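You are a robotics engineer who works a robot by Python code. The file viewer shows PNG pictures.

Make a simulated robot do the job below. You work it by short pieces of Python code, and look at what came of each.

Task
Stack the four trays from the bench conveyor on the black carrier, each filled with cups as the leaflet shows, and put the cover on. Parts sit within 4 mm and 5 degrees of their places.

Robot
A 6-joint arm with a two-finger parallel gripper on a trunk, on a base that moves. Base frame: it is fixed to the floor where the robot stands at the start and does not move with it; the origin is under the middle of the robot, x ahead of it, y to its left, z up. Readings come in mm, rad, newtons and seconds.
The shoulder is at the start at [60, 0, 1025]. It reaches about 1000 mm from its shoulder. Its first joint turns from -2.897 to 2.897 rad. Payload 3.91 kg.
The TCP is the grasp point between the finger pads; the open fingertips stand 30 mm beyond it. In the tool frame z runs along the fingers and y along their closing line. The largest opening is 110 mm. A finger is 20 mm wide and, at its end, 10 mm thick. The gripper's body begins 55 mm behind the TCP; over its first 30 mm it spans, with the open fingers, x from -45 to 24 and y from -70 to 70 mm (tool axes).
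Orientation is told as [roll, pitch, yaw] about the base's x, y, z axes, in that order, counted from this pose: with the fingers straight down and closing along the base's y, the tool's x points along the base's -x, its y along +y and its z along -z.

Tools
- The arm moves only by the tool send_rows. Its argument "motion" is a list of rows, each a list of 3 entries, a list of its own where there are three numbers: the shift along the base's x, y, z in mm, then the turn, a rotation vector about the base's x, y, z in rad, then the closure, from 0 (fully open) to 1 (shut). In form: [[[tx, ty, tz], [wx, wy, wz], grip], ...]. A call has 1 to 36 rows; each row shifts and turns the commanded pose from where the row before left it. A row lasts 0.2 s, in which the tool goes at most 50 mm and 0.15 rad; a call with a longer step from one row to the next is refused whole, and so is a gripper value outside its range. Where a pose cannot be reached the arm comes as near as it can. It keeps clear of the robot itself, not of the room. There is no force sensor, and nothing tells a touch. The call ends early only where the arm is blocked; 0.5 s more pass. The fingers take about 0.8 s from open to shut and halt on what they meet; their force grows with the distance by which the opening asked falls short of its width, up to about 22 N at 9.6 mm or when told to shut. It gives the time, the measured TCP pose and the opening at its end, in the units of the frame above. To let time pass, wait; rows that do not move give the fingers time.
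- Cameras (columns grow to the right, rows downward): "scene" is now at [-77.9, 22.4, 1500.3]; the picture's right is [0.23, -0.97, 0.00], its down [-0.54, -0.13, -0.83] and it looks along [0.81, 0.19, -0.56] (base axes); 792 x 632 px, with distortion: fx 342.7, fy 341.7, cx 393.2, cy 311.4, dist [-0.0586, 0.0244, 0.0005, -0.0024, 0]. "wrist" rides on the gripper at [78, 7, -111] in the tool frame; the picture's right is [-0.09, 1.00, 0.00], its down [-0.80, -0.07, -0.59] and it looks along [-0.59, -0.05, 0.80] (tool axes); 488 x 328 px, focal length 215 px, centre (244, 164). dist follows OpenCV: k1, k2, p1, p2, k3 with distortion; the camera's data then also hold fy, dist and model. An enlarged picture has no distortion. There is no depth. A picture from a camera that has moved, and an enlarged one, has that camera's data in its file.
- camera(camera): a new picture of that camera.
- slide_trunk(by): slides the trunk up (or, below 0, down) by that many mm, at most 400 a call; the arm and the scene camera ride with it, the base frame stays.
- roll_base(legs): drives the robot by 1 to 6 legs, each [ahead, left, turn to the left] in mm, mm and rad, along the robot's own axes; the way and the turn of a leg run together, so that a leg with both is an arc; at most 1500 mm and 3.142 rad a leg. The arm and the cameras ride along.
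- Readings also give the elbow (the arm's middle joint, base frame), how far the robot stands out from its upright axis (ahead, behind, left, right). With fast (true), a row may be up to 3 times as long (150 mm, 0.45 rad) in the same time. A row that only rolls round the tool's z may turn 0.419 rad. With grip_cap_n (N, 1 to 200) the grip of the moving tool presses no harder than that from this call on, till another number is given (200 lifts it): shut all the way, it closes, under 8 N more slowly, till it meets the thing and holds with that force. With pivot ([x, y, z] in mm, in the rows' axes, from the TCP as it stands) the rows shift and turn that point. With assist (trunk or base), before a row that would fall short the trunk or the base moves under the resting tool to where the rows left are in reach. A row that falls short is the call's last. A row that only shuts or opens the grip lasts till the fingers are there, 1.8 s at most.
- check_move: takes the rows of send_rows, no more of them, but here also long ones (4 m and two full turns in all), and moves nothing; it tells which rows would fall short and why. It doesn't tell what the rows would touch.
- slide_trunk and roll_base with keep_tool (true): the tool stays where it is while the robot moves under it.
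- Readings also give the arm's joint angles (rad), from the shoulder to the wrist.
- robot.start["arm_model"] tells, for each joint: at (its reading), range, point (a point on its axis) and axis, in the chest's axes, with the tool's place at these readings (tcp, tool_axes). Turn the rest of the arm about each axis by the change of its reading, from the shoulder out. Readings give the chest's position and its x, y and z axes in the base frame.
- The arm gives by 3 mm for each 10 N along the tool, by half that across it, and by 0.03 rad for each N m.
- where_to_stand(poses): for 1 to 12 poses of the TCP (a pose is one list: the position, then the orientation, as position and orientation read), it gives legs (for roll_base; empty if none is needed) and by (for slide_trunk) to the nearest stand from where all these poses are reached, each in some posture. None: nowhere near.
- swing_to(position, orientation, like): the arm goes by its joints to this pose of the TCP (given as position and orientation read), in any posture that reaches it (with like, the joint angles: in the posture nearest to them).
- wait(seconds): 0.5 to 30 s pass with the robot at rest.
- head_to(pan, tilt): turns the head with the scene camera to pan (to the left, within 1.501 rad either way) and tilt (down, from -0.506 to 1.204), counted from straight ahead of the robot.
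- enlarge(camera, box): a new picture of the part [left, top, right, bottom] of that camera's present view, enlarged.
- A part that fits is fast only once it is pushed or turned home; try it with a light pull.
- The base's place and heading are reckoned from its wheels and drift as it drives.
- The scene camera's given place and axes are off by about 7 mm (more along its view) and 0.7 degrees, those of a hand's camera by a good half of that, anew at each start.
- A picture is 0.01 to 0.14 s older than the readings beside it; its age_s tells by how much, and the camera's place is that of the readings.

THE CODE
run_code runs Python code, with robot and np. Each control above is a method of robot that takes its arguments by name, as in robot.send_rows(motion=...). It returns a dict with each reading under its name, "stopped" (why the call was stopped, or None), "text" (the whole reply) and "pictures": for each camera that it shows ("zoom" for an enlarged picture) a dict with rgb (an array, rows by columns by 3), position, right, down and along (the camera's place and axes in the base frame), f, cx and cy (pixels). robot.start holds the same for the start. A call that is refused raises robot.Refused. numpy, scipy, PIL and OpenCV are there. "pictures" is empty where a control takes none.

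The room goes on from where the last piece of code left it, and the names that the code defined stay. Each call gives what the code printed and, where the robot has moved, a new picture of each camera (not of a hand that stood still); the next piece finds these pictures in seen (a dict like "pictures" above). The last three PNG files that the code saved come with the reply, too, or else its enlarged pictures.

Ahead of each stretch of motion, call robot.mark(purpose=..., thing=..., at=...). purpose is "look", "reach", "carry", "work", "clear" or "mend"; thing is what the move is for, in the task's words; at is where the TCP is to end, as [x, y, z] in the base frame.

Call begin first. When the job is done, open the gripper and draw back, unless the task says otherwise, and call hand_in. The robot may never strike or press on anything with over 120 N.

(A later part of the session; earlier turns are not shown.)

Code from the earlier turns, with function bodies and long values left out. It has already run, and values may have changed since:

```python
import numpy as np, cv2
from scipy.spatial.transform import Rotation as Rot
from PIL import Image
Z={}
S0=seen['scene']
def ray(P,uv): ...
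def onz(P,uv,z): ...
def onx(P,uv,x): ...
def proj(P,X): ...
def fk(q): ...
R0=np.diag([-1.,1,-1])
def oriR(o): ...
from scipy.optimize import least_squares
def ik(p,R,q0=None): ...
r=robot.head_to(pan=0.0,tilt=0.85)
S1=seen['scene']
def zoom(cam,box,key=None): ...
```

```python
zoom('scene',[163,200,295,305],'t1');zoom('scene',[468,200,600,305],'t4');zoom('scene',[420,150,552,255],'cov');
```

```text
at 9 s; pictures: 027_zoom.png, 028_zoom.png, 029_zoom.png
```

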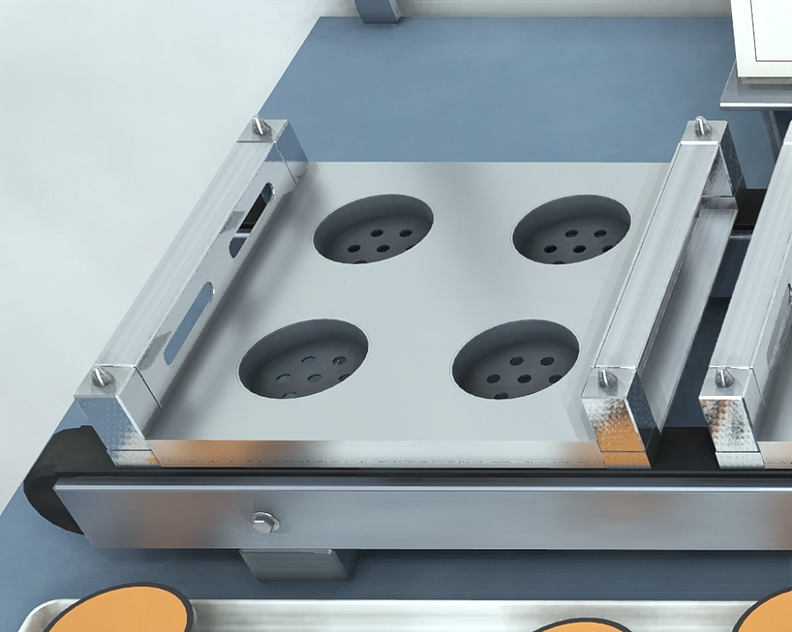

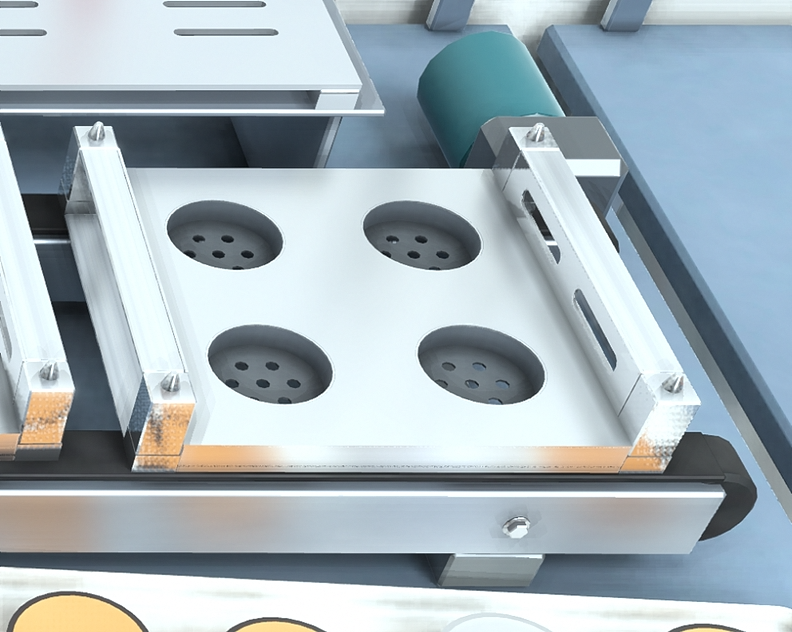

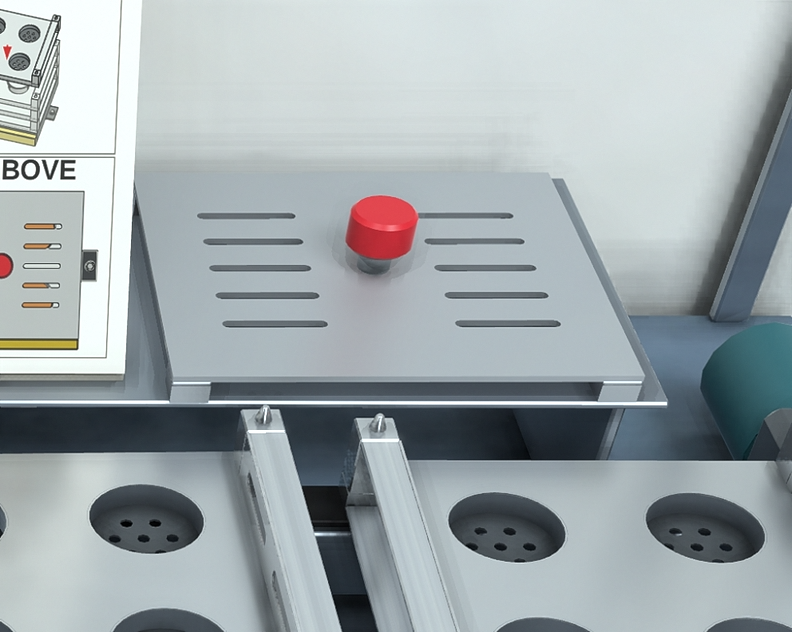

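```python
from scipy.ndimage import map_coordinates, gaussian_filter
from PIL import ImageDraw
def circ(c,r,n=72,R=None):
    a=np.linspace(0,2*np.pi,n,endpoint=False)
    v=np.c_[np.cos(a),np.sin(a),0*a]
    if R is not None: v=v@R.T
    return np.array(c)+r*v
def edge_pts(P,c,r,chan,sign,span=8,n=90,sig=0.8,R=None):
    # strongest gradient (sign=+1: rises outward) along the normals of a projected circle
    im=gaussian_filter(chan(P['rgb'].astype(float)),sig)
    uv=proj(P,circ(c,r,n,R)); t=np.roll(uv,-1,0)-np.roll(uv,1,0); nr=np.c_[t[:,1],-t[:,0]]; nr/=np.linalg.norm(nr,axis=1,keepdims=True)
    if np.mean(np.sum(nr*(uv-uv.mean(0)),1))<0: nr=-nr
    s=np.arange(-span,span+.01,.25); out=[];st=[]
    H,W=im.shape
    for p,d in zip(uv,nr):
        q=p+s[:,None]*d
        if q[:,0].min()<1 or q[:,1].min()<1 or q[:,0].max()>W-2 or q[:,1].max()>H-2: continue
        v=map_coordinates(im,[q[:,1],q[:,0]],order=1); g=sign*np.gradient(gaussian_filter(v,2))
        i=np.argmax(g)
        if 1<i<len(s)-2:
            den=g[i-1]-2*g[i]+g[i+1]; o=0.5*(g[i-1]-g[i+1])/den if den<0 else 0
            out.append(p+(s[i]+o*.25)*d); st.append(g[i])
    return np.array(out),np.array(st)
gray=lambda a:a.mean(2)
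def fit_circle(xy,r0=None,sc=0.3):
    c=xy.mean(0);r=np.linalg.norm(xy-c,axis=1).mean()
    if r0 is None:
        s=least_squares(lambda p:np.linalg.norm(xy-p[:2],axis=1)-p[2],np.r_[c,r],loss='cauchy',f_scale=sc); return s.x,s.fun
    s=least_squares(lambda p:np.linalg.norm(xy-p[:2],axis=1)-r0,c,loss='cauchy',f_scale=sc); return np.r_[s.x,r0],s.fun
def find_circle(P,c,r,chan=gray,sign=1,spans=(12,5,3),tol=0.6):
    c=np.array(c,float)
    for sp in spans:
        uv,st=edge_pts(P,c,r,chan,sign,sp)
        xy=onz(P,uv,c[2])[:,:2]; x,res=fit_circle(xy); c=np.r_[x[:2],c[2]]; r=x[2]
    ok=np.abs(res)<tol
    return c,r,uv[ok],np.std(res[ok]),ok.sum()
def draw(P,name,pts=(),lines=(),scale=1):
    im=Image.fromarray(P['rgb']).convert('RGB')
    if scale!=1: im=im.resize((im.width*scale,im.height*scale),Image.BICUBIC)
    d=ImageDraw.Draw(im)
    for L in lines:
        d.line([tuple((np.array(p)+.5)*scale-.5) for p in L],fill=(0,255,0),width=1)
    for p in pts:
        x,y=(np.array(p)+.5)*scale-.5; d.ellipse([x-1,y-1,x+1,y+1],fill=(255,0,0))
    im.save(name)
init={'t1':[[303,359],[516,359],[571,229],[374,229]],'t2':[[287,358],[504,358],[521,225],[319,225]],'t3':[[255,353],[470,351],[445,219],[243,221]],'t4':[[270,364],[481,365],[422,235],[225,235]]}
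init0={'t1':('a0',[[351,248],[459,244],[499,195],[398,197]]),'t2':('c0',[[187,196],[319,191],[346,130],[222,133]]),'t3':('c0',[[549,184],[678,179],[681,119],[559,123]]),'t4':('e0',[[370,373],[528,369],[507,295],[358,299]])}
ED={}
def tri(rays):
    A=np.zeros((3,3));b=np.zeros(3)
    for o,d in rays:
        M=np.eye(3)-np.outer(d,d);A+=M;b+=M@o
    X=np.linalg.solve(A,b)
    return X,[np.linalg.norm(np.cross(X-o,d)) for o,d in rays]
for t in init:
    for i in range(4):
        P=Z[t];c,r_,uv,sd,n=find_circle(P,onz(P,init[t][i],935),25.5); ED[(t,t,i)]=uv
        P0=Z[init0[t][0]];c0,r0_,uv0,sd0,n0=find_circle(P0,onz(P0,init0[t][1][i],935),25.5)
        X,e=tri([(P['position'],ray(P,proj(P,c))[0]),(P0['position'],ray(P0,proj(P0,c0))[0])])
        print(t,i,c,round(r_,2),round(sd,2),n,'|',c0,round(r0_,2),'|',X,round(e[0],1))
```

```text
t1 0 [890.4  719.57 935.  ] 25.82 0.13 90 | [889.5  717.98 935.  ] 25.73 | [893.08 721.1  932.86] 0.4
t1 1 [895.61 630.5  935.  ] 25.82 0.12 90 | [894.59 628.79 935.  ] 25.76 | [899.07 632.16 932.28] 0.4
t1 2 [985.82 636.14 935.  ] 25.85 0.12 90 | [985.32 634.7  935.  ] 25.78 | [989.   637.39 932.89] 0.4
t1 3 [980.56 725.31 935.  ] 25.86 0.14 90 | [980.23 724.02 935.  ] 25.77 | [982.67 726.19 933.61] 0.4
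t2 0 [904.88 472.58 935.  ] 25.83 0.11 90 | [903.41 470.49 935.  ] 25.79 | [910.09 474.11 930.94] 0.4
t2 1 [910.1  383.41 935.  ] 25.84 0.1 90 | [908.45 381.24 935.  ] 25.8 | [915.8  384.43 930.57] 0.4
t2 2 [1000.37  388.72  935.  ] 25.88 0.13 90 | [999.21 386.81 935.  ] 25.8 | [1006.13  389.63  931.12] 0.4
t2 3 [995.14 478.   935.  ] 25.87 0.12 90 | [994.15 476.15 935.  ] 25.82 | [1000.44  479.37  931.44] 0.4
t3 0 [922.93 226.88 935.  ] 25.87 0.1 90 | [921.11 224.94 935.  ] 25.78 | [928.32 226.72 930.8 ] 0.2
t3 1 [930.02 137.68 935.  ] 25.89 0.11 90 | [928.08 135.82 935.  ] 25.81 | [935.31 136.89 930.87] 0.1
t3 2 [1020.32  144.45  935.  ] 25.94 0.13 90 | [1018.67  142.89  935.  ] 25.83 | [1025.41  143.85  931.49] 0.1
t3 3 [1013.18  233.79  935.  ] 25.92 0.12 90 | [1011.76  232.11  935.  ] 25.83 | [1018.51  233.7   931.37] 0.2
t4 0 [933.74 -22.61 935.  ] 25.88 0.11 90 | [931.28 -24.34 935.  ] 25.84 | [938.94 -24.52 930.8 ] 0.0
t4 1 [ 938.97 -112.03  935.  ] 25.89 0.12 90 | [ 936.34 -113.52  935.  ] 25.84 | [ 943.8  -114.39  931.03] 0.1
t4 2 [1029.47 -107.44  935.  ] 25.94 0.14 90 | [1027.11 -108.65  935.  ] 25.86 | [1034.06 -109.36  931.65] 0.2
t4 3 [1024.2  -17.9  935. ] 25.93 0.13 90 | [1022.03  -19.34  935.  ] 25.87 | [1029.19  -19.46  931.43] 0.1
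at 9 s; pictures: none, as the robot has not moved
```

```python
zoom('scene',[450,280,560,380],'cR1');zoom('scene',[535,280,645,380],'cR2');zoom('scene',[215,280,325,380],'cL1');zoom('scene',[140,275,250,375],'cL2')
def montage(items,name,h=20,k=5,cols=4):
    tiles=[]
    for P,uv in items:
        u,v=int(round(uv[0])),int(round(uv[1]))
        im=Image.fromarray(P['rgb']).crop((u-h,v-h,u+h+1,v+h+1)).resize(((2*h+1)*k,)*2,Image.BICUBIC)
        d=ImageDraw.Draw(im);x=(uv[0]-u+h+.5)*k-.5;y=(uv[1]-v+h+.5)*k-.5
        for a,b in((-12,-5),(5,12)):
            d.line([x+a,y,x+b,y],fill=(255,0,0));d.line([x,y+a,x,y+b],fill=(255,0,0))
        d.text((2,2),'%.1f,%.1f'%tuple(uv),fill=(255,255,0))
        tiles.append(im)
    s=tiles[0].width;rows=(len(tiles)+cols-1)//cols
    M=Image.new('RGB',(cols*s,rows*s))
    for i,t in enumerate(tiles): M.paste(t,((i%cols)*s,(i//cols)*s))
    M.save(name)
pin={'car1':[[85,463],[684,464],[656,87],[141,86]],'t3':[[120,365],[636,361],[567,105],[115,108]],'t2':[[111,367],[632,369],[649,111],[196,110]]}
montage([(Z[k],p) for k in pin for p in pin[k]],'m.png',h=22,k=6)
Image.fromarray(np.hstack([Z['cR1']['rgb'],Z['cR2']['rgb']])).save('r.png')
Image.fromarray(np.hstack([Z['cL2']['rgb'],Z['cL1']['rgb']])).save('l.png')
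print(Z['cR1']['rgb'].shape)
```

```text
(632, 792, 3)
at 9 s; pictures: m.png, r.png, l.png
```

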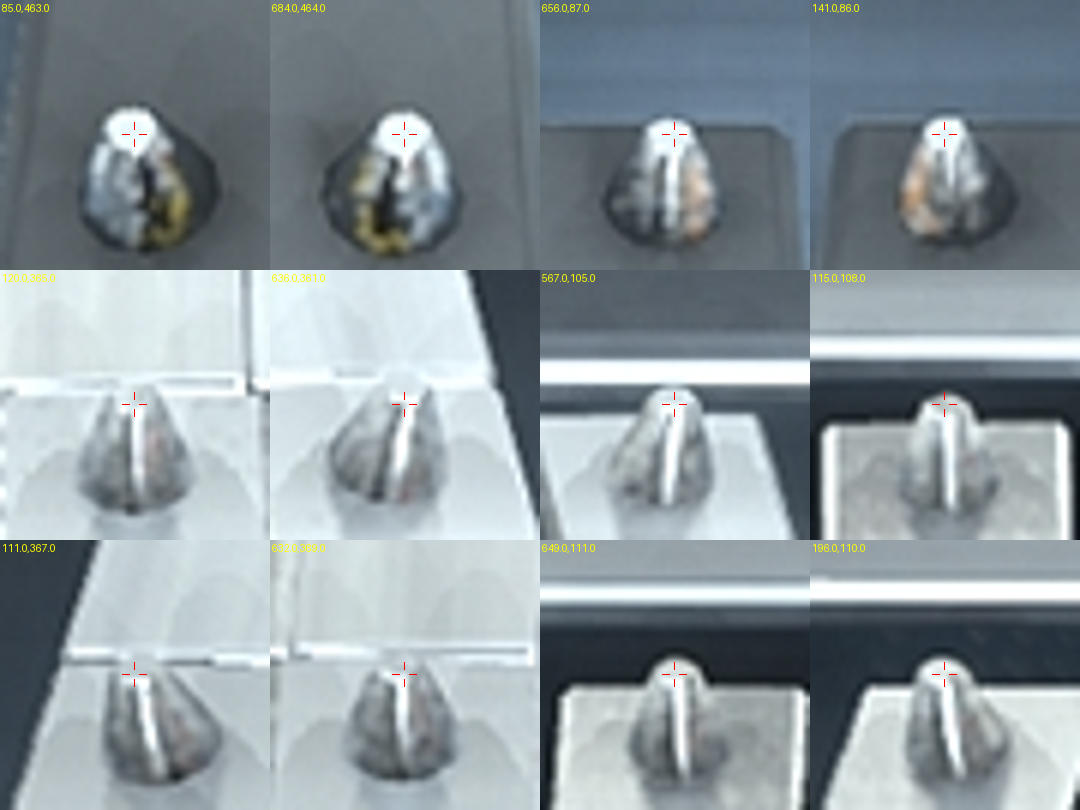

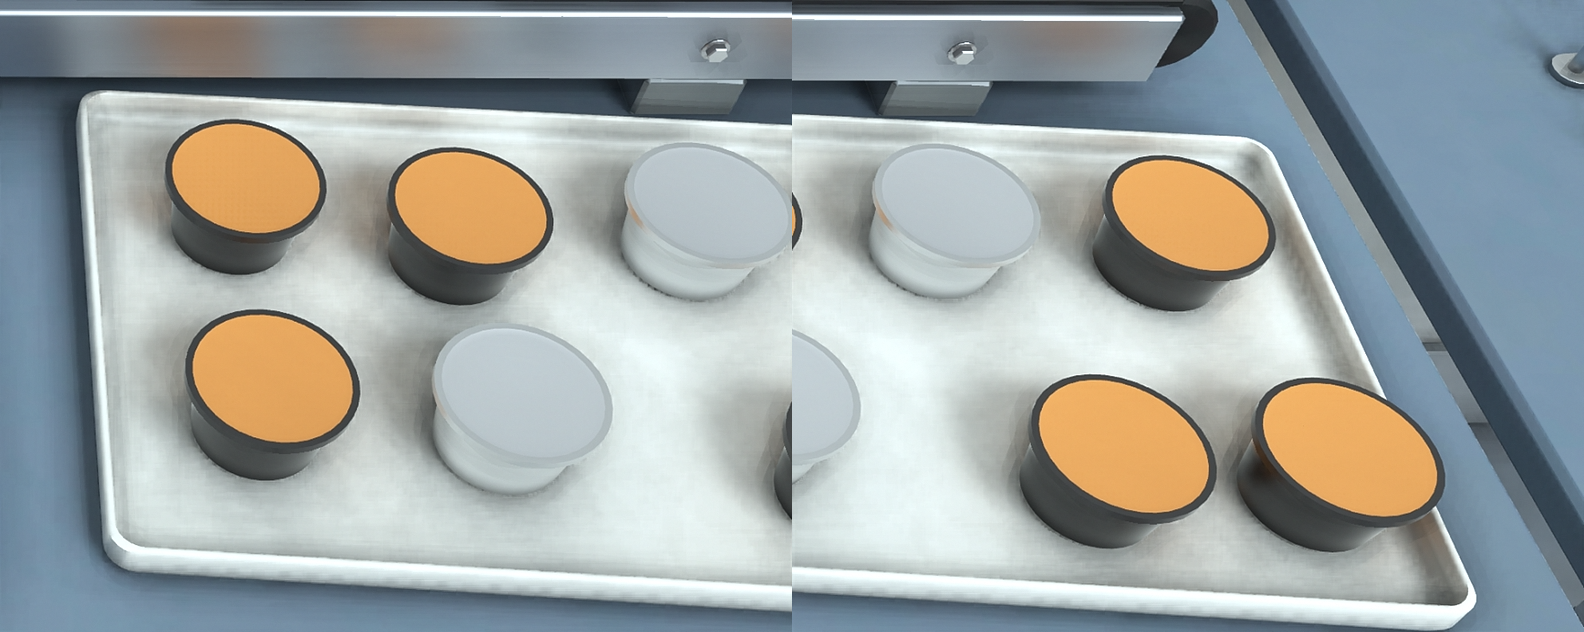

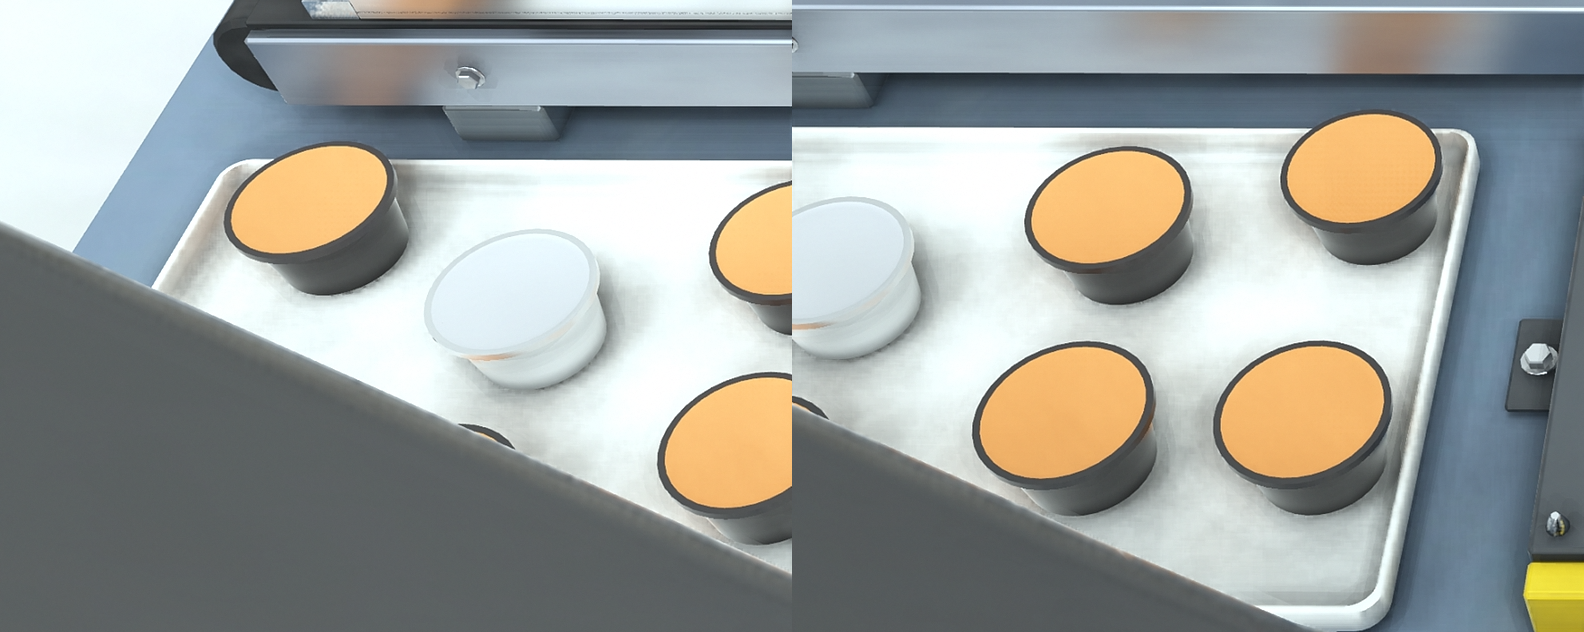

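```python
def tri2(a,b): 
    return tri([(P['position'],ray(P,uv)[0]) for P,uv in (a,b)])
for a,b in zip([(234,172),(351,170),(239,257),(354,255)],[(275,86),(445,85),(286,213),(441,213)]): print('leaflet',tri2((S0,a),(S1,b))[0])
print('knob',tri2((Z['e0'],(285,95)),(Z['cov'],(384,211))))
print('cover corners',[tri2((Z['e0'],a),(Z['cov'],b))[0] for a,b in [((115,204),(172,376)),((467,201),(644,376)),((435,81),(548,173))]])
for a,b in zip([[189,495],[548,484],[575,313],[264,322]],pin['car1']): print('pin',tri2((Z['c0'],a),(Z['car1'],b)))
org=lambda a:-(a[...,0]-a[...,2])
lid=lambda a:-(a[...,2]-a[...,1])
# name: (zoom, px, zoom0, px0, kind)
cups={'R1':('cR1',(272,377),'b0',(329,437),'o'),'R2':('cR1',(522,392),'b0',(442,437),'c'),'R3':('cR2',(332,445),'b0',(598,452),'o'),'R4':('cR2',(556,448),'b0',(701,449),'o'),
'R5':('cR1',(246,178),'b0',(336,367),'o'),'R6':('cR1',(470,207),'b0',(437,372),'o'),'R7':('cR2',(164,201),'b0',(547,368),'c'),'R8':('cR2',(397,214),'b0',(653,368),'o'),
'L1':('cL1',(510,410),'a0',(540,445),'o'),'L2':('cL1',(272,412),'a0',(428,449),'o'),'L3':(None,None,'a0',(271,474),'o'),'L4':(None,None,'a0',(143,449),'c'),
'L5':('cL1',(568,168),'a0',(587,358),'o'),'L6':('cL1',(316,207),'a0',(464,377),'o'),'L7':('cL2',(511,292),'a0',(326,399),'c'),'L8':('cL2',(308,199),'a0',(236,371),'o')}
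CU={}
for k,(z1,u1,z0,u0,kind) in cups.items():
    ch=org if kind=='o' else lid
    P0=Z[z0];c0,r0_,uv0,sd0,n0=find_circle(P0,onz(P0,u0,885),27.5,ch,1,(8,4,3))
    if z1:
        P=Z[z1];c,r_,uv,sd,n=find_circle(P,onz(P,u1,885),27.5,ch,1,(10,5,3)); ED[(z1,k,0)]=uv
        X,e=tri2((P,proj(P,c)),(P0,proj(P0,c0)))
        print(k,kind,c,round(r_,2),round(sd,2),n,'|',c0,round(r0_,2),n0,'|',X); CU[k]=c
    else: print(k,kind,c0,r0_,n0); CU[k]=c0+[1,1.5,0]
```

```text
leaflet [1232.5   590.15 1223.27]
leaflet [1271.17  163.32 1221.08]
leaflet [1072.09  577.06  955.79]
leaflet [1107.3   152.53  948.27]
knob (array([1201.98,   27.12,  990.86]), [np.float64(0.15138894609129236), np.float64(0.15138894609151557)])
cover corners [array([1098.18,  131.86,  960.26]), array([1112.02,  -89.35,  958.48]), array([1302.89,  -77.19,  961.96])]
pin (array([639.84, 389.67, 890.15]), [np.float64(0.35798652606740883), np.float64(0.35798652606719017)])
pin (array([653.19, 187.46, 887.97]), [np.float64(0.22207903647980942), np.float64(0.22207903647978322)])
pin (array([827.19, 197.43, 889.68]), [np.float64(0.030274435283519575), np.float64(0.030274435283422912)])
pin (array([815.27, 400.39, 889.71]), [np.float64(0.20095729383273736), np.float64(0.20095729383267089)])
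R1 o [719.41  61.84 885.  ] 27.38 0.07 90 | [721.78  63.23 885.  ] 27.49 90 | [716.58  62.97 888.97]
R2 c [718.62 -23.73 885.  ] 29.89 0.18 80 | [720.91 -21.87 885.  ] 29.48 53 | [715.26 -21.67 889.48]
R3 o [ 702.06 -138.96  885.  ] 27.38 0.1 90 | [ 704.11 -137.28  885.  ] 27.46 90 | [ 699.18 -136.35  889.  ]
R4 o [ 705.35 -215.72  885.  ] 27.38 0.11 90 | [ 707.29 -213.9   885.  ] 27.47 90 | [ 702.38 -212.51  889.03]
R5 o [812.83  60.65 885.  ] 27.44 0.1 90 | [815.52  62.33 885.  ] 27.54 90 | [808.77  62.   889.63]
R6 o [803.14 -20.99 885.  ] 27.44 0.09 90 | [805.69 -19.19 885.  ] 27.54 90 | [799.07 -18.95 889.65]
R7 c [ 811.07 -110.59  885.  ] 29.98 0.24 88 | [ 813.15 -108.7   885.  ] 29.47 69 | [ 807.12 -107.92  889.32]
R8 o [ 810.33 -196.28  885.  ] 27.45 0.12 90 | [ 812.65 -194.14  885.  ] 27.54 90 | [ 805.94 -192.62  889.81]
L1 o [679.52 485.   885.  ] 27.3 0.08 90 | [682.32 485.98 885.  ] 27.48 90 | [676.75 482.89 889.4 ]
L2 o [674.25 566.01 885.  ] 27.3 0.09 90 | [677.16 567.08 885.  ] 27.47 90 | [671.19 563.04 889.82]
L3 o [648.44 666.74 885.  ] 27.474799130049057 90
L4 c [677.19 776.63 885.  ] 28.30690159509973 43
L5 o [790.95 492.46 885.  ] 27.38 0.11 90 | [794.32 493.75 885.  ] 27.6 90 | [786.68 489.92 890.23]
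L6 o [766.21 580.8  885.  ] 27.36 0.11 90 | [769.62 582.09 885.  ] 27.57 90 | [761.8  577.24 890.58]
L7 c [732.55 673.89 885.  ] 27.83 0.34 72 | [737.85 675.94 885.  ] 29.41 66 | [725.68 666.6  894.13]
L8 o [774.5  769.19 885.  ] 27.35 0.13 90 | [778.3  770.82 885.  ] 27.66 90 | [768.74 762.63 891.91]
at 9 s; pictures: none, as the robot has not moved
```

```python
from scipy.spatial.transform import Slerp
ST={'r':r,'g':0.0}
def curpose():
    r=ST['r'];return np.array(r['position'],float),oriR(r['orientation'])
def yawR(y,pitch=0): return Rot.from_euler('z',y).as_matrix()@Rot.from_euler('y',pitch).as_matrix()@R0
def gw(w): return float(np.clip(1-w/110.,0,1))
def plan(wps,smooth=True,start=None):
    # wps: (pos, R or yaw, grip, mm per row)
    p,R=start if start is not None else curpose();g=ST['g']
    dp=[];dw=[];gs=[]
    for (q,Q,g1,v) in wps:
        q=np.array(q,float);Q=yawR(Q) if np.isscalar(Q) else Q
        w=Rot.from_matrix(Q@R.T).as_rotvec()
        n=int(max(1,np.ceil(np.linalg.norm(q-p)/v),np.ceil(np.linalg.norm(w)/0.14)))
        if g1 is None: g1=g
        for i in range(n):
            dp.append((q-p)/n);dw.append(w/n);gs.append(g+(g1-g)*(i+1)/n)
        p,R,g=q,Q,g1
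    dp=np.array(dp);dw=np.array(dw)
    if smooth and len(dp)>1:
        k=[.25,.5,.25]
        dp=np.array([np.convolve(dp[:,i],k) for i in range(3)]).T;dw=np.array([np.convolve(dw[:,i],k) for i in range(3)]).T
        gs=[ST['g']]+gs+[gs[-1]]
    return [[[float(x) for x in a],[float(x) for x in b],float(c)] for a,b,c in zip(dp,dw,gs)],p,R
def report(p=None,R=None):
    r=ST['r'];a,B=curpose()
    s='t %.1f pos %s ori %s grip %.1f'%(r['t'],a,r['orientation'],r['grip_width'])
    if p is not None: s+=' err %s mm %s mrad'%(a-p,1000*Rot.from_matrix(B@R.T).as_rotvec())
    if r['stopped']: s+=' STOPPED '+str(r['stopped'])
    print(s)
def go(wps,smooth=True,check=True,**kw):
    rows,p,R=plan(wps,smooth)
    assert len(rows)<=36,len(rows)
    if check:
        t=robot.check_move(motion=rows)['text']
        assert 'every row is in reach' in t,t
    ST['r']=robot.send_rows(motion=rows,**kw);ST['g']=rows[-1][2];ST['tp']=p;ST['tR']=R
    report(p,R)
    assert not ST['r']['stopped'],ST['r']['text']
    return ST['r']
def grip(g,n=1,**kw):
    ST['r']=robot.send_rows(motion=[[[0,0,0],[0,0,0],g]]*n,**kw);ST['g']=g;report()
robot.mark(purpose="reach",thing="first tray on the conveyor",at=[975,183,942])
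go([([470,730,1130],0.0,0,45),([690,340,1130],-0.12,gw(100),45)])
print(ST['r']['text']); print(ST['r']['pictures'].keys())
```

```text
t 13.8 pos [ 689.9  337.6 1128.3] ori [0.003, 0.0, -0.122] grip 99.8 err [-0.1 -2.4 -1.7] mm [ 2.98 -0.36 -2.  ] mrad
t: 13.8
position: [689.9, 337.6, 1128.3]
orientation: [0.003, 0.0, -0.122]
grip_width: 99.8
joint angles: [-0.497, -0.023, 0.0, 1.789, 0.003, 1.374, 0.679]
elbow: [362.0, 212.5, 1453.7]
joints allow a turn about the tool's z of: [2.269, -3.665]
trunk travel left (down, up): [-440.0, 100.0]
robot x, y, heading: [354.5, 236.2, 0.055]
stands out: [389.0, 280.0, 280.0, 280.0]
chest position: [355.5, 239.6, 1024.2]
chest axes: [[0.9982, 0.0593, 0.0], [-0.0593, 0.9982, -0.0002], [0.0, 0.0002, 1.0]]
head pan, tilt: [0.0, 0.848]
dict_keys([])
at 14 s; pictures: scene, wrist
```

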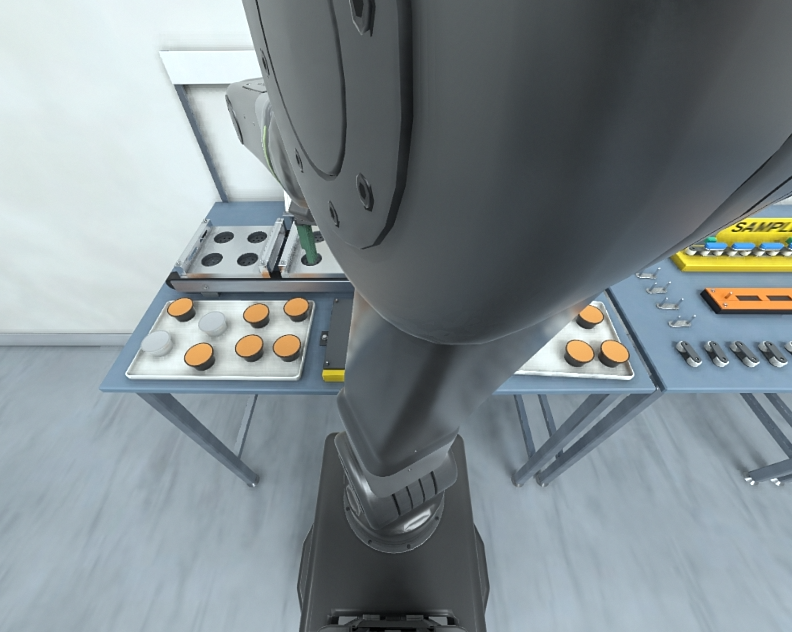

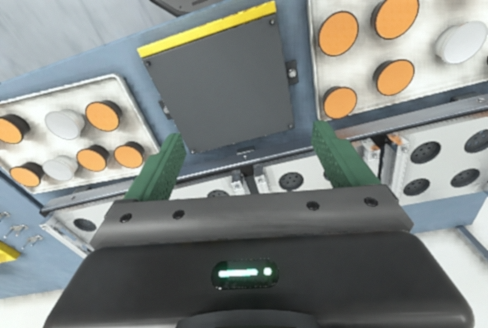

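```python
VIEWS={}   # stop name -> dict(cam, full picture, reading)
OBS=[]     # (stop, picture, feature, kind, pixels)
def newstop(name,cam='wrist'):
    rr=robot.camera(camera=cam);P=rr['pictures'][cam]
    VIEWS[name]=dict(cam=cam,P=P,r=dict(ST['r']));return P
def zoom_at(P,cam,X,rad,key=None,minw=None):
    H,W=P['rgb'].shape[:2]
    uv=proj(P,circ(X,rad,24));c=(uv.min(0)+uv.max(0))/2;s=uv.max(0)-uv.min(0)
    w=max(s[0],s[1]*W/H,minw or W/6);h=w*H/W
    w=min(w,W);h=min(h,H)
    l=np.clip(c[0]-w/2,0,W-w);t=np.clip(c[1]-h/2,0,H-h)
    return zoom(cam,[l,t,min(W,np.ceil(l+w)),min(H,np.ceil(t+h))],key)
PA=newstop('A')
print({a:b for a,b in PA.items() if a!='rgb'})
CP=np.array([[639.84,389.67,889.5],[653.19,187.46,889.5],[827.19,197.43,889.5],[815.27,400.39,889.5]])
pz=[zoom_at(PA,'wrist',X,10,'Apin%d'%i) for i,X in enumerate(CP)]
montage([(P,proj(P,X)) for P,X in zip(pz,CP)],'m.png',h=44,k=3)
p,R=curpose();w=ST['r']['grip_width']/2
tiles=[]
for s in(-1,1):
    pts=np.array([[10,s*w,30],[-10,s*w,30],[-10,s*w,0],[10,s*w,0],[10,s*w,30],[10,s*(w+10),30],[10,s*(w+10),0]])@R.T+p
    P=zoom_at(PA,'wrist',p+R@[0,s*w,15],20,'Afing%d'%s)
    draw(P,'f%d.png'%s,lines=[proj(P,pts)],scale=2)
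```

```text
{'position': array([ 614.3,  355.3, 1241.9]), 'right': array([0.21, 0.98, 0.  ]), 'down': array([ 0.79, -0.17,  0.59]), 'along': array([ 0.58, -0.12, -0.8 ]), 'f': 215.0, 'cx': 244.0, 'cy': 164.0, 'age_s': 0.029}
at 14 s; pictures: m.png, f-1.png, f1.png
```

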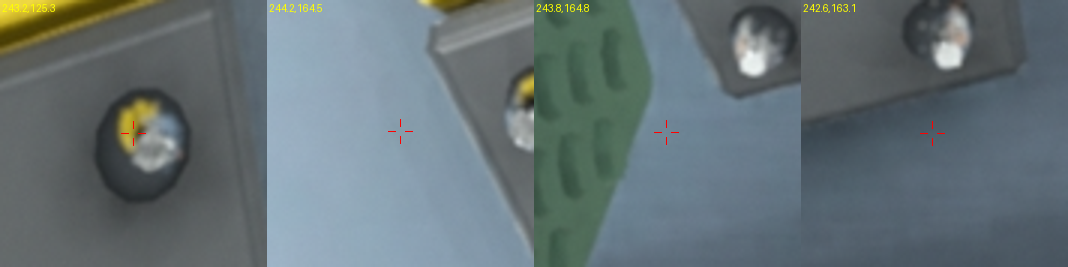

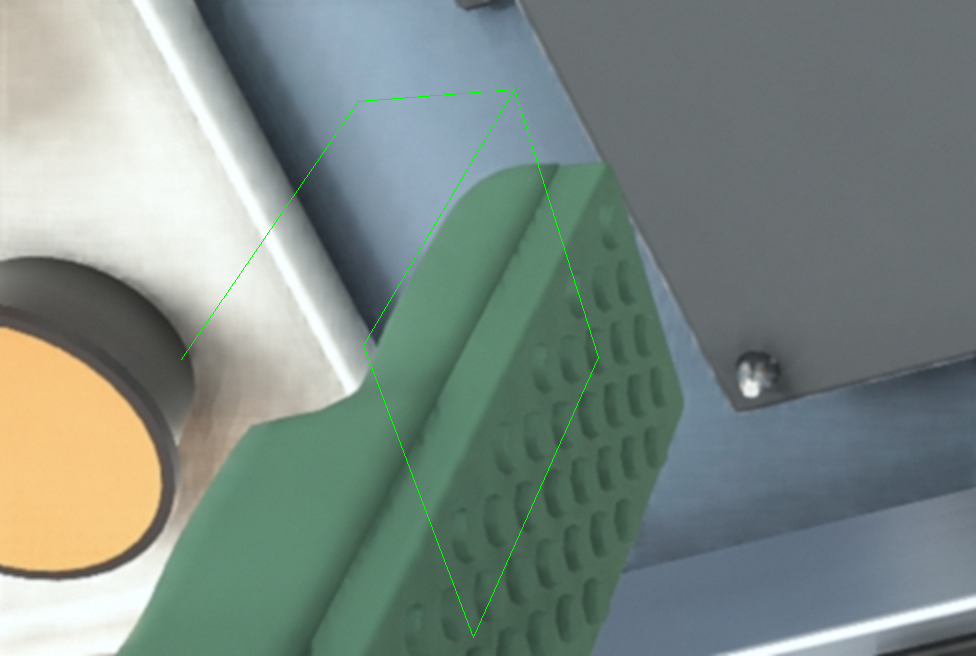

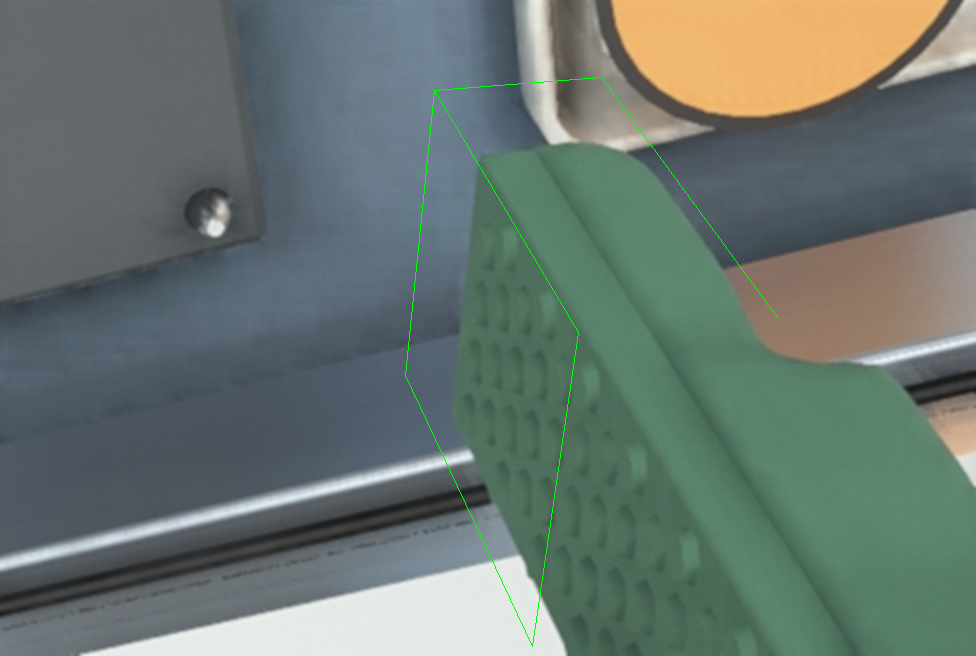

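```python
PAR={'wrist':np.zeros(6),'scene':np.zeros(6),'zt':np.array([920.]),'zc':np.array([875.]),'zp':np.array([876.]),'dzpin':np.array([40.]),
     'sp':np.array([90.,90.]),'rp':np.array([26.]),'rc':np.array([27.4]),'pp':np.array([176.,204.]),'car':np.array([734.,294,0.06]),'fing':np.array([10.,0,30.]),
     't1':np.array([938,678,.06]),'t2':np.array([953,431,.06]),'t3':np.array([972,186,.078]),'t4':np.array([982,-65,.055])}
for k in CU: PAR[k]=CU[k][:2].copy()
SG=np.array([[-1,1],[-1,-1],[1,-1],[1,1]])  # front-left, front-right, back-right, back-left
def rect(pose,half,i,z):
    c,s=np.cos(pose[2]),np.sin(pose[2]);a,b=SG[i]*half
    return np.array([pose[0]+c*a-s*b,pose[1]+s*a+c*b,z])
def feat(f,Q=None):
    Q=Q or PAR;k=f[0]
    if k=='pocket': return rect(Q[f[1]],Q['sp']/2,f[2],Q['zt'][0]),Q['rp'][0]
    if k=='tpin': return rect(Q[f[1]],Q['pp']/2,f[2],Q['zt'][0]+Q['dzpin'][0]),0
    if k=='cpin': return rect(Q['car'],Q['pp']/2,f[1],Q['zp'][0]),0
    if k=='cup': return np.r_[Q[f[1]],Q['zc'][0]],Q['rc'][0]
    if k=='pt': return Q[f[1]],0
    if k=='spocket': s=Q[f[1]];return rect(s[[0,1,3]],Q['sp']/2,f[2],s[2]),Q['rp'][0]
    if k=='spin': s=Q[f[1]];return rect(s[[0,1,3]],Q['pp']/2,f[2],s[2]+Q['dzpin'][0]),0
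def cor(P,stop,Q=None,cam=None):
    Q=Q or PAR;cam=cam or VIEWS[stop]['cam'];d=Q[cam]
    M=np.c_[P['right'],P['down'],P['along']];U,_,Vt=np.linalg.svd(M);M=U@Vt
    e=Q.get('v'+str(stop),np.zeros(6))
    o=np.array(P['position'])+M@d[:3]+e[:3]
    M=Rot.from_rotvec(e[3:]*1e-3).as_matrix()@M@Rot.from_rotvec(d[3:]*1e-3).as_matrix()
    C=dict(P);C.update(position=o,right=M[:,0],down=M[:,1],along=M[:,2]);return C
def resid(o,Q):
    stop,P,f,uv=o;C=cor(P,stop,Q)
    if f[0]=='fing':
        r_=VIEWS[stop]['r'];R=oriR(r_['orientation']);p=np.array(r_['position']);F=Q['fing']
        X=p+R@np.array([f[1]*F[0],f[2]*(r_['grip_width']/2+F[1]),F[2]])
        C=cor(P,None,Q,'wrist')
        return (proj(C,X)-uv)*np.linalg.norm(X-C['position'])/C['f']/0.3
    X,r_=feat(f,Q)
    if r_==0: return (proj(C,X)-uv)*((X-C['position'])@C['along'])/C['f']/0.25
    xy=onz(C,uv,X[2])[:,:2]
    return (np.linalg.norm(xy-X[:2],axis=1)-r_)/0.25*np.sqrt(4/len(uv))
def ba(verbose=True,fixed=()):
    for s in {o[0] for o in OBS}: PAR.setdefault('v'+s,np.zeros(6))
    used={'wrist','scene','zt','zc','zp','dzpin','sp','rp','rc','pp','car','fing'}|{'v'+o[0] for o in OBS}|{o[2][1] for o in OBS if isinstance(o[2][1],str)}
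    keys=[k for k in PAR if k in used and k not in fixed];sl={};n=0
    for k in keys: sl[k]=slice(n,n+len(PAR[k]));n+=len(PAR[k])
    def unpack(x):
        Q=dict(PAR)
        for k in keys:Q[k]=x[sl[k]]
        return Q
    def prior(Q):
        pr=[Q['wrist']/[4,4,4,7,7,7],Q['scene']/[8,8,12,12,12,12],(Q['fing']-[10,0,30])/[1,.4,.7],(Q['sp']-90)/2,(Q['dzpin']-40)/30]
        pr+=[Q[k]/[.4,.4,.4,.8,.8,.8] for k in keys if k[0]=='v']
        return np.concatenate(pr)
    def fun(x):
        Q=unpack(x);return np.concatenate([resid(o,Q) for o in OBS]+[prior(Q)])
    def deps(o):
        f=o[2];d=[VIEWS[o[0]]['cam'],'v'+o[0]]
        d+={'pocket':['sp','zt','rp'],'tpin':['pp','zt','dzpin'],'cpin':['car','pp','zp'],'cup':['zc','rc'],'fing':['fing'],'pt':[],'spocket':['sp','rp'],'spin':['pp','dzpin']}[f[0]]
        if isinstance(f[1],str): d.append(f[1])
        return [k for k in d if k in sl]
    def jac(x):
        Q=unpack(x);rows=[]
        for o in OBS:
            r0=resid(o,Q);J=np.zeros((len(r0),n))
            for k in deps(o):
                for i in range(len(Q[k])):
                    Q2=dict(Q);v=Q[k].copy();v[i]+=1e-5;Q2[k]=v;J[:,sl[k].start+i]=(resid(o,Q2)-r0)/1e-5
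            rows.append(J)
        r0=prior(Q);J=np.zeros((len(r0),n))
        for i in range(n):
            y=x.copy();y[i]+=1e-5;J[:,i]=(prior(unpack(y))-r0)/1e-5
        return np.vstack(rows+[J])
    x=np.concatenate([PAR[k] for k in keys])
    for it in range(8):
        f=fun(x);J=jac(x);wt=np.ones(len(f));m=len(f)-len(prior(unpack(x)))
        if it>=3: wt[:m]=1/np.sqrt(1+(f[:m]/2.5)**2)
        J=J*wt[:,None];dx=np.linalg.lstsq(J,-f*wt,rcond=None)[0];x=x+dx
        if it>=4 and np.abs(dx).max()<0.01:break
    PAR.update({k:v.copy() for k,v in unpack(x).items()})
    sd=np.sqrt(np.diag(np.linalg.pinv(J.T@J)))
    if verbose:
        for k in keys:
            if verbose==2 or k[0] not in 'LR': print(k,np.round(PAR[k],4).tolist(),'+-',np.round(sd[sl[k]],3).tolist())
    bad=[(o[0],o[2],round(float(np.linalg.norm(resid(o,PAR))),1)) for o in OBS if np.linalg.norm(resid(o,PAR))>2.5]
    print('n',len(OBS),'bad',bad)
def sub(uv,n=24): return uv[np.linspace(0,len(uv)-1,min(n,len(uv))).astype(int)]
VIEWS['S1']=dict(cam='scene',P=S1,r=None)
OBS.clear()
for (z,k,i),uv in ED.items():
    if k[0]=='t': OBS.append(('S1',Z[z],('pocket',k,i),sub(uv)))
    elif cups[k][4]=='o': OBS.append(('S1',Z[z],('cup',k),sub(uv)))
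for i,uv in enumerate([[84.6,462.5],[684.1,463.9],[655.4,87.2],[141,86.2]]): OBS.append(('S1',Z['car1'],('cpin',i),np.array(uv)))
for t,L in {'t3':[[120.2,364.7],[636.2,359.7],[566.9,104.6],[115.2,107.8]],'t2':[[110.7,366.8],[631.6,368.5],[649.3,110.6],[195.8,109.8]]}.items():
    for i,uv in enumerate(L): OBS.append(('S1',Z[t],('tpin',t,i),np.array(uv)))
for key,sx,sy,uv in [('Afing-1',1,-1,(605,162)),('Afing-1',-1,-1,(684,405)),('Afing1',1,1,(483,156)),('Afing1',-1,1,(453,412))]:
    OBS.append(('A',Z[key],('fing',sx,sy),(np.array(uv)+.5)/2-.5))
def addcirc(stop,f,px=None,spans=(14,6,3),minn=35,add=True):
    V=VIEWS[stop];X,r_=feat(f);C=cor(V['P'],stop)
    if px is not None: X=onz(C,px,X[2])
    P=zoom_at(C,V['cam'],X,r_+7);Cz=cor(P,stop)
    ch=gray if 'pocket' in f[0] else org
    c,r2,uv,sd,n=find_circle(Cz,X,r_,ch,1,spans,tol=0.4)
    ok=n>=minn and (abs(r2-r_)<0.6 or px is not None)
    print(stop,f,'d',c[:2]-feat(f)[0][:2],'r %.2f sd %.2f n %d'%(r2,sd,n),'' if ok else 'REJ')
    if ok and add: OBS.append((stop,P,f,sub(uv)))
    return P,uv
for k,px in {'L1':(338,33),'L5':(340,102),'L6':(394,77),'R1':(103,116),'R5':(129,155),'R6':(92,158),'R8':(26,175)}.items(): addcirc('A',('cup',k),px)
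for i,px in {1:(425,152),3:(465,178),2:(417,187)}.items(): addcirc('A',('pocket','t1',i),px)
ba()
pz=[Z['Apin%d'%i] for i in range(4)]
montage([(P,proj(cor(P,'A'),feat(('cpin',i))[0])) for i,P in enumerate(pz)],'m.png',h=22,k=6)
```

```text
A ('cup', 'L1') d [-1.85  0.04] r 26.85 sd 0.03 n 90 
A ('cup', 'L5') d [-4.78  1.07] r 26.86 sd 0.03 n 90 
A ('cup', 'L6') d [-5.38 -0.69] r 26.86 sd 0.03 n 90 
A ('cup', 'R1') d [3.28 8.18] r 26.87 sd 0.03 n 90 
A ('cup', 'R5') d [ 0.69 10.01] r 26.87 sd 0.03 n 90 
A ('cup', 'R6') d [ 2.12 11.6 ] r 26.88 sd 0.04 n 90 
A ('cup', 'R8') d [ 4.46 15.53] r 26.90 sd 0.06 n 90 
A ('pocket', 't1', 1) d [-3.84  1.9 ] r 25.12 sd 0.06 n 90 
A ('pocket', 't1', 3) d [-7.46  0.19] r 25.08 sd 0.09 n 90 
A ('pocket', 't1', 2) d [-6.56  2.62] r 25.05 sd 0.08 n 90 
wrist [-5.9137, -3.4682, -7.0118, -5.1236, 6.5823, 9.7076] +- [0.967, 1.118, 1.42, 6.12, 5.158, 2.548]
scene [-67.2103, -72.7665, 276.3387, -43.7916, -26.4872, -9.4492] +- [2.935, 3.098, 4.774, 7.529, 7.413, 4.049]
zt [1091.476] +- [4.842]
zc [1133.6127] +- [4.173]
zp [1069.303] +- [6.621]
dzpin [26.4711] +- [2.225]
sp [62.1357, 53.4634] +- [1.414, 1.254]
rp [8.7976] +- [0.261]
rc [7.1426] +- [0.33]
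pp [68.7785, 82.9231] +- [2.608, 2.331]
car [677.1657, 347.1452, 0.0731] +- [5.141, 1.773, 0.009]
fing [9.6228, 0.6007, 29.7691] +- [0.178, 0.377, 0.689]
t1 [750.7752, 521.2, -0.4937] +- [4.816, 4.437, 0.016]
t2 [740.8095, 390.0676, 0.1387] +- [5.29, 2.262, 0.029]
t3 [747.8465, 289.1353, -0.0313] +- [5.823, 2.3, 0.036]
t4 [760.8412, 193.0201, -0.0618] +- [7.012, 4.49, 0.044]
vA [-0.3289, -0.1878, 0.1104, 0.0034, 0.0415, -0.061] +- [0.4, 0.4, 0.4, 0.797, 0.799, 0.799]
vS1 [0.3289, 0.1878, -0.1104, 0.0478, 0.1973, 0.1109] +- [0.4, 0.4, 0.4, 0.799, 0.799, 0.799]
n 53 bad [('S1', ('pocket', 't1', 0), 255.3), ('S1', ('pocket', 't1', 1), 259.4), ('S1', ('pocket', 't1', 2), 47.5), ('S1', ('pocket', 't1', 3), 126.1), ('S1', ('pocket', 't2', 0), 243.2), ('S1', ('pocket', 't2', 1), 267.4), ('S1', ('pocket', 't2', 2), 114.3), ('S1', ('pocket', 't2', 3), 54.3), ('S1', ('pocket', 't3', 0), 214.6), ('S1', ('pocket', 't3', 1), 301.0), ('S1', ('pocket', 't3', 2), 195.6), ('S1', ('pocket', 't3', 3), 70.3), ('S1', ('pocket', 't4', 0), 147.7), ('S1', ('pocket', 't4', 1), 239.4), ('S1', ('pocket', 't4', 2), 176.6), ('S1', ('pocket', 't4', 3), 61.2), ('S1', ('cup', 'R1'), 58.5), ('S1', ('cup', 'R3'), 64.4), ('S1', ('cup', 'R4'), 66.9), ('S1', ('cup', 'R5'), 63.4), ('S1', ('cup', 'R6'), 78.6), ('S1', ('cup', 'R8'), 48.2), ('S1', ('cup', 'L1'), 72.8), ('S1', ('cup', 'L2'), 74.5), ('S1', ('cup', 'L5'), 63.5), ('S1', ('cup', 'L6'), 64.9), ('S1', ('cup', 'L8'), 76.5), ('S1', ('cpin', 0), 9.6), ('S1', ('cpin', 1), 9.5), ('S1', ('cpin', 2), 11.7), ('S1', ('cpin', 3), 10.6), ('S1', ('tpin', 't3', 0), 38.9), ('S1', ('tpin', 't3', 1), 86.3), ('S1', ('tpin', 't3', 2), 113.6), ('S1', ('tpin', 't3', 3), 74.7), ('S1', ('tpin', 't2', 0), 32.3), ('S1', ('tpin', 't2', 1), 55.5), ('S1', ('tpin', 't2', 2), 40.2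), ('S1', ('tpin', 't2', 3), 7.2), ('A', ('cup', 'L1'), 14.4), ('A', ('cup', 'L5'), 13.5), ('A', ('cup', 'L6'), 12.6), ('A', ('cup', 'R1'), 8.6), ('A', ('cup', 'R5'), 9.8), ('A', ('cup', 'R6'), 79.7), ('A', ('cup', 'R8'), 55.8), ('A', ('pocket', 't1', 1), 276.7), ('A', ('pocket', 't1', 3), 59.8), ('A', ('pocket', 't1', 2), 132.0)]
at 14 s; pictures: m.png
```

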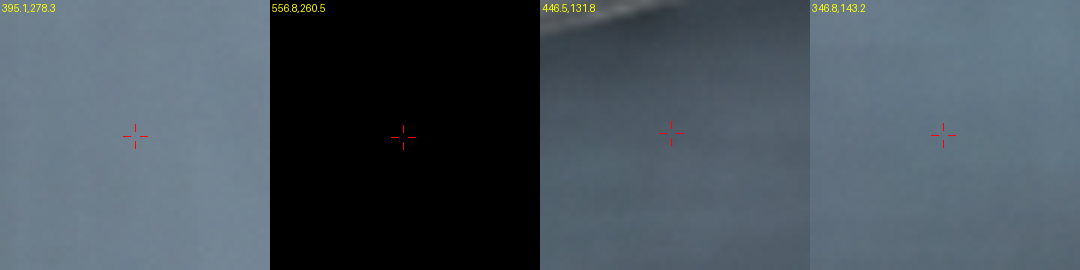

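```python
def reset_par():
    PAR.clear();PAR.update({'wrist':np.zeros(6),'scene':np.zeros(6),'zt':np.array([920.]),'zc':np.array([875.]),'zp':np.array([876.]),'dzpin':np.array([40.]),
     'sp':np.array([90.,90.]),'rp':np.array([26.]),'rc':np.array([27.4]),'pp':np.array([176.,204.]),'car':np.array([734.,294,0.06]),'fing':np.array([10.,0,30.]),
     't1':np.array([938,678,.06]),'t2':np.array([953,431,.06]),'t3':np.array([972,186,.078]),'t4':np.array([982,-65,.055])})
    for k in CU: PAR[k]=CU[k][:2].copy()
reset_par()
_resid_old=resid
def lincirc(xy):
    m=xy.mean(0);q=xy-m;A=np.c_[2*q,np.ones(len(q))];s=np.linalg.lstsq(A,(q**2).sum(1),rcond=None)[0]
    return m+s[:2],np.sqrt(s[2]+s[0]**2+s[1]**2)
def resid(o,Q):
    stop,P,f,uv=o
    if np.ndim(uv)==1: return _resid_old(o,Q)
    C=cor(P,stop,Q);X,r_=feat(f,Q);c,rr=lincirc(onz(C,uv,X[2])[:,:2])
    return np.r_[(c-X[:2])/0.2,(rr-r_)/0.2]
ba()
montage([(P,proj(cor(P,'A'),feat(('cpin',i))[0])) for i,P in enumerate(pz)],'m.png',h=22,k=6)
```

```text
wrist [-3.6139, -3.399, -4.2181, -2.2745, -5.4185, 7.7045] +- [0.353, 0.572, 1.407, 2.136, 1.976, 2.27]
scene [3.4866, 5.6228, 11.4072, -8.6364, -4.9911, -3.6029] +- [1.989, 1.964, 5.503, 1.871, 2.169, 2.341]
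zt [912.7706] +- [4.828]
zc [871.736] +- [5.301]
zp [873.096] +- [5.333]
dzpin [30.2785] +- [0.432]
sp [90.1195, 90.1128] +- [1.223, 1.223]
rp [25.91] +- [0.353]
rc [27.1823] +- [0.373]
pp [174.551, 202.9586] +- [2.377, 2.757]
car [731.6302, 294.0379, 0.0635] +- [2.065, 1.0, 0.003]
fing [9.462, -0.0607, 29.9844] +- [0.176, 0.377, 0.689]
t1 [939.5412, 682.6991, 0.0628] +- [4.735, 4.567, 0.003]
t2 [955.2678, 433.3809, 0.0625] +- [4.839, 1.452, 0.003]
t3 [975.3656, 186.7049, 0.083] +- [5.11, 2.483, 0.003]
t4 [986.5409, -65.4677, 0.0627] +- [5.366, 5.786, 0.003]
vA [0.0016, 0.0089, 0.0188, -0.0207, -0.0481, -0.0378] +- [0.4, 0.4, 0.4, 0.792, 0.795, 0.798]
vS1 [-0.0016, -0.0089, -0.0188, 0.0037, 0.0387, 0.0266] +- [0.4, 0.4, 0.4, 0.798, 0.798, 0.798]
n 53 bad []
at 14 s; pictures: m.png
```

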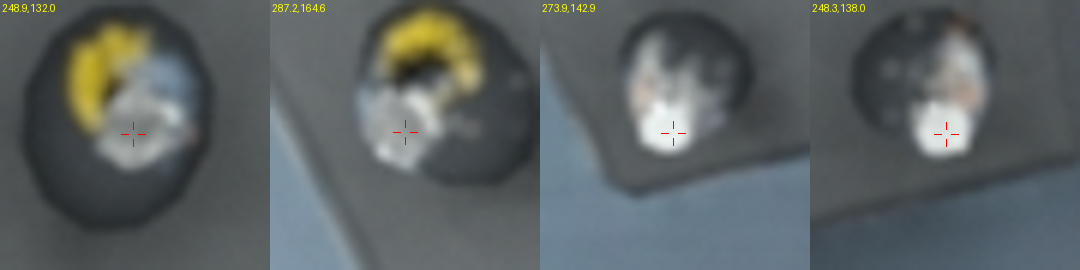

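```python
for i,uv in enumerate([[249.2,131.2],[286.4,164.3],[272.9,141.8],[247.6,137.3]]): OBS.append(('A',pz[i],('cpin',i),np.array(uv)))
newstop('SA','scene')
for k in ['L1','L2','L3','L5','L6','L8','R3','R4']: addcirc('SA',('cup',k))
ba(False)
PL4=zoom_at(cor(VIEWS['SA']['P'],'SA'),'scene',feat(('cup','L4'))[0],45,'L4')
PL7=zoom_at(cor(VIEWS['SA']['P'],'SA'),'scene',feat(('cup','L7'))[0],45,'L7')
t=PAR['t3'];yaw=t[2]-np.pi/4;d=np.array([np.cos(yaw),np.sin(yaw),0])
c=np.r_[t[:2],1040]
go([(c-35*d+[-40,20,25],yaw+0.1,gw(100),45),(c-35*d,yaw,gw(100),30)])
```

```text
SA ('cup', 'L1') d [ 0.08 -0.02] r 27.12 sd 0.03 n 90 
SA ('cup', 'L2') d [0.02 0.02] r 27.13 sd 0.03 n 90 
SA ('cup', 'L3') d [-8.89 -4.54] r 26.84 sd 0.18 n 90 
SA ('cup', 'L5') d [ 0.   -0.06] r 27.15 sd 0.04 n 90 
SA ('cup', 'L6') d [-0.03 -0.06] r 27.14 sd 0.04 n 90 
SA ('cup', 'L8') d [0.01 0.04] r 27.15 sd 0.04 n 90 
SA ('cup', 'R3') d [0.07 0.04] r 27.14 sd 0.03 n 90 
SA ('cup', 'R4') d [0.07 0.04] r 27.14 sd 0.04 n 90 
n 65 bad []
t 17.0 pos [ 949.5  210.4 1042.2] ori [-0.006, -0.002, -0.699] grip 99.8 err [1.24 1.12 2.2 ] mm [-5.88  2.34  3.35] mrad
at 17 s; pictures: scene, wrist, 062_zoom.png, 063_zoom.png, 064_zoom.png
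```

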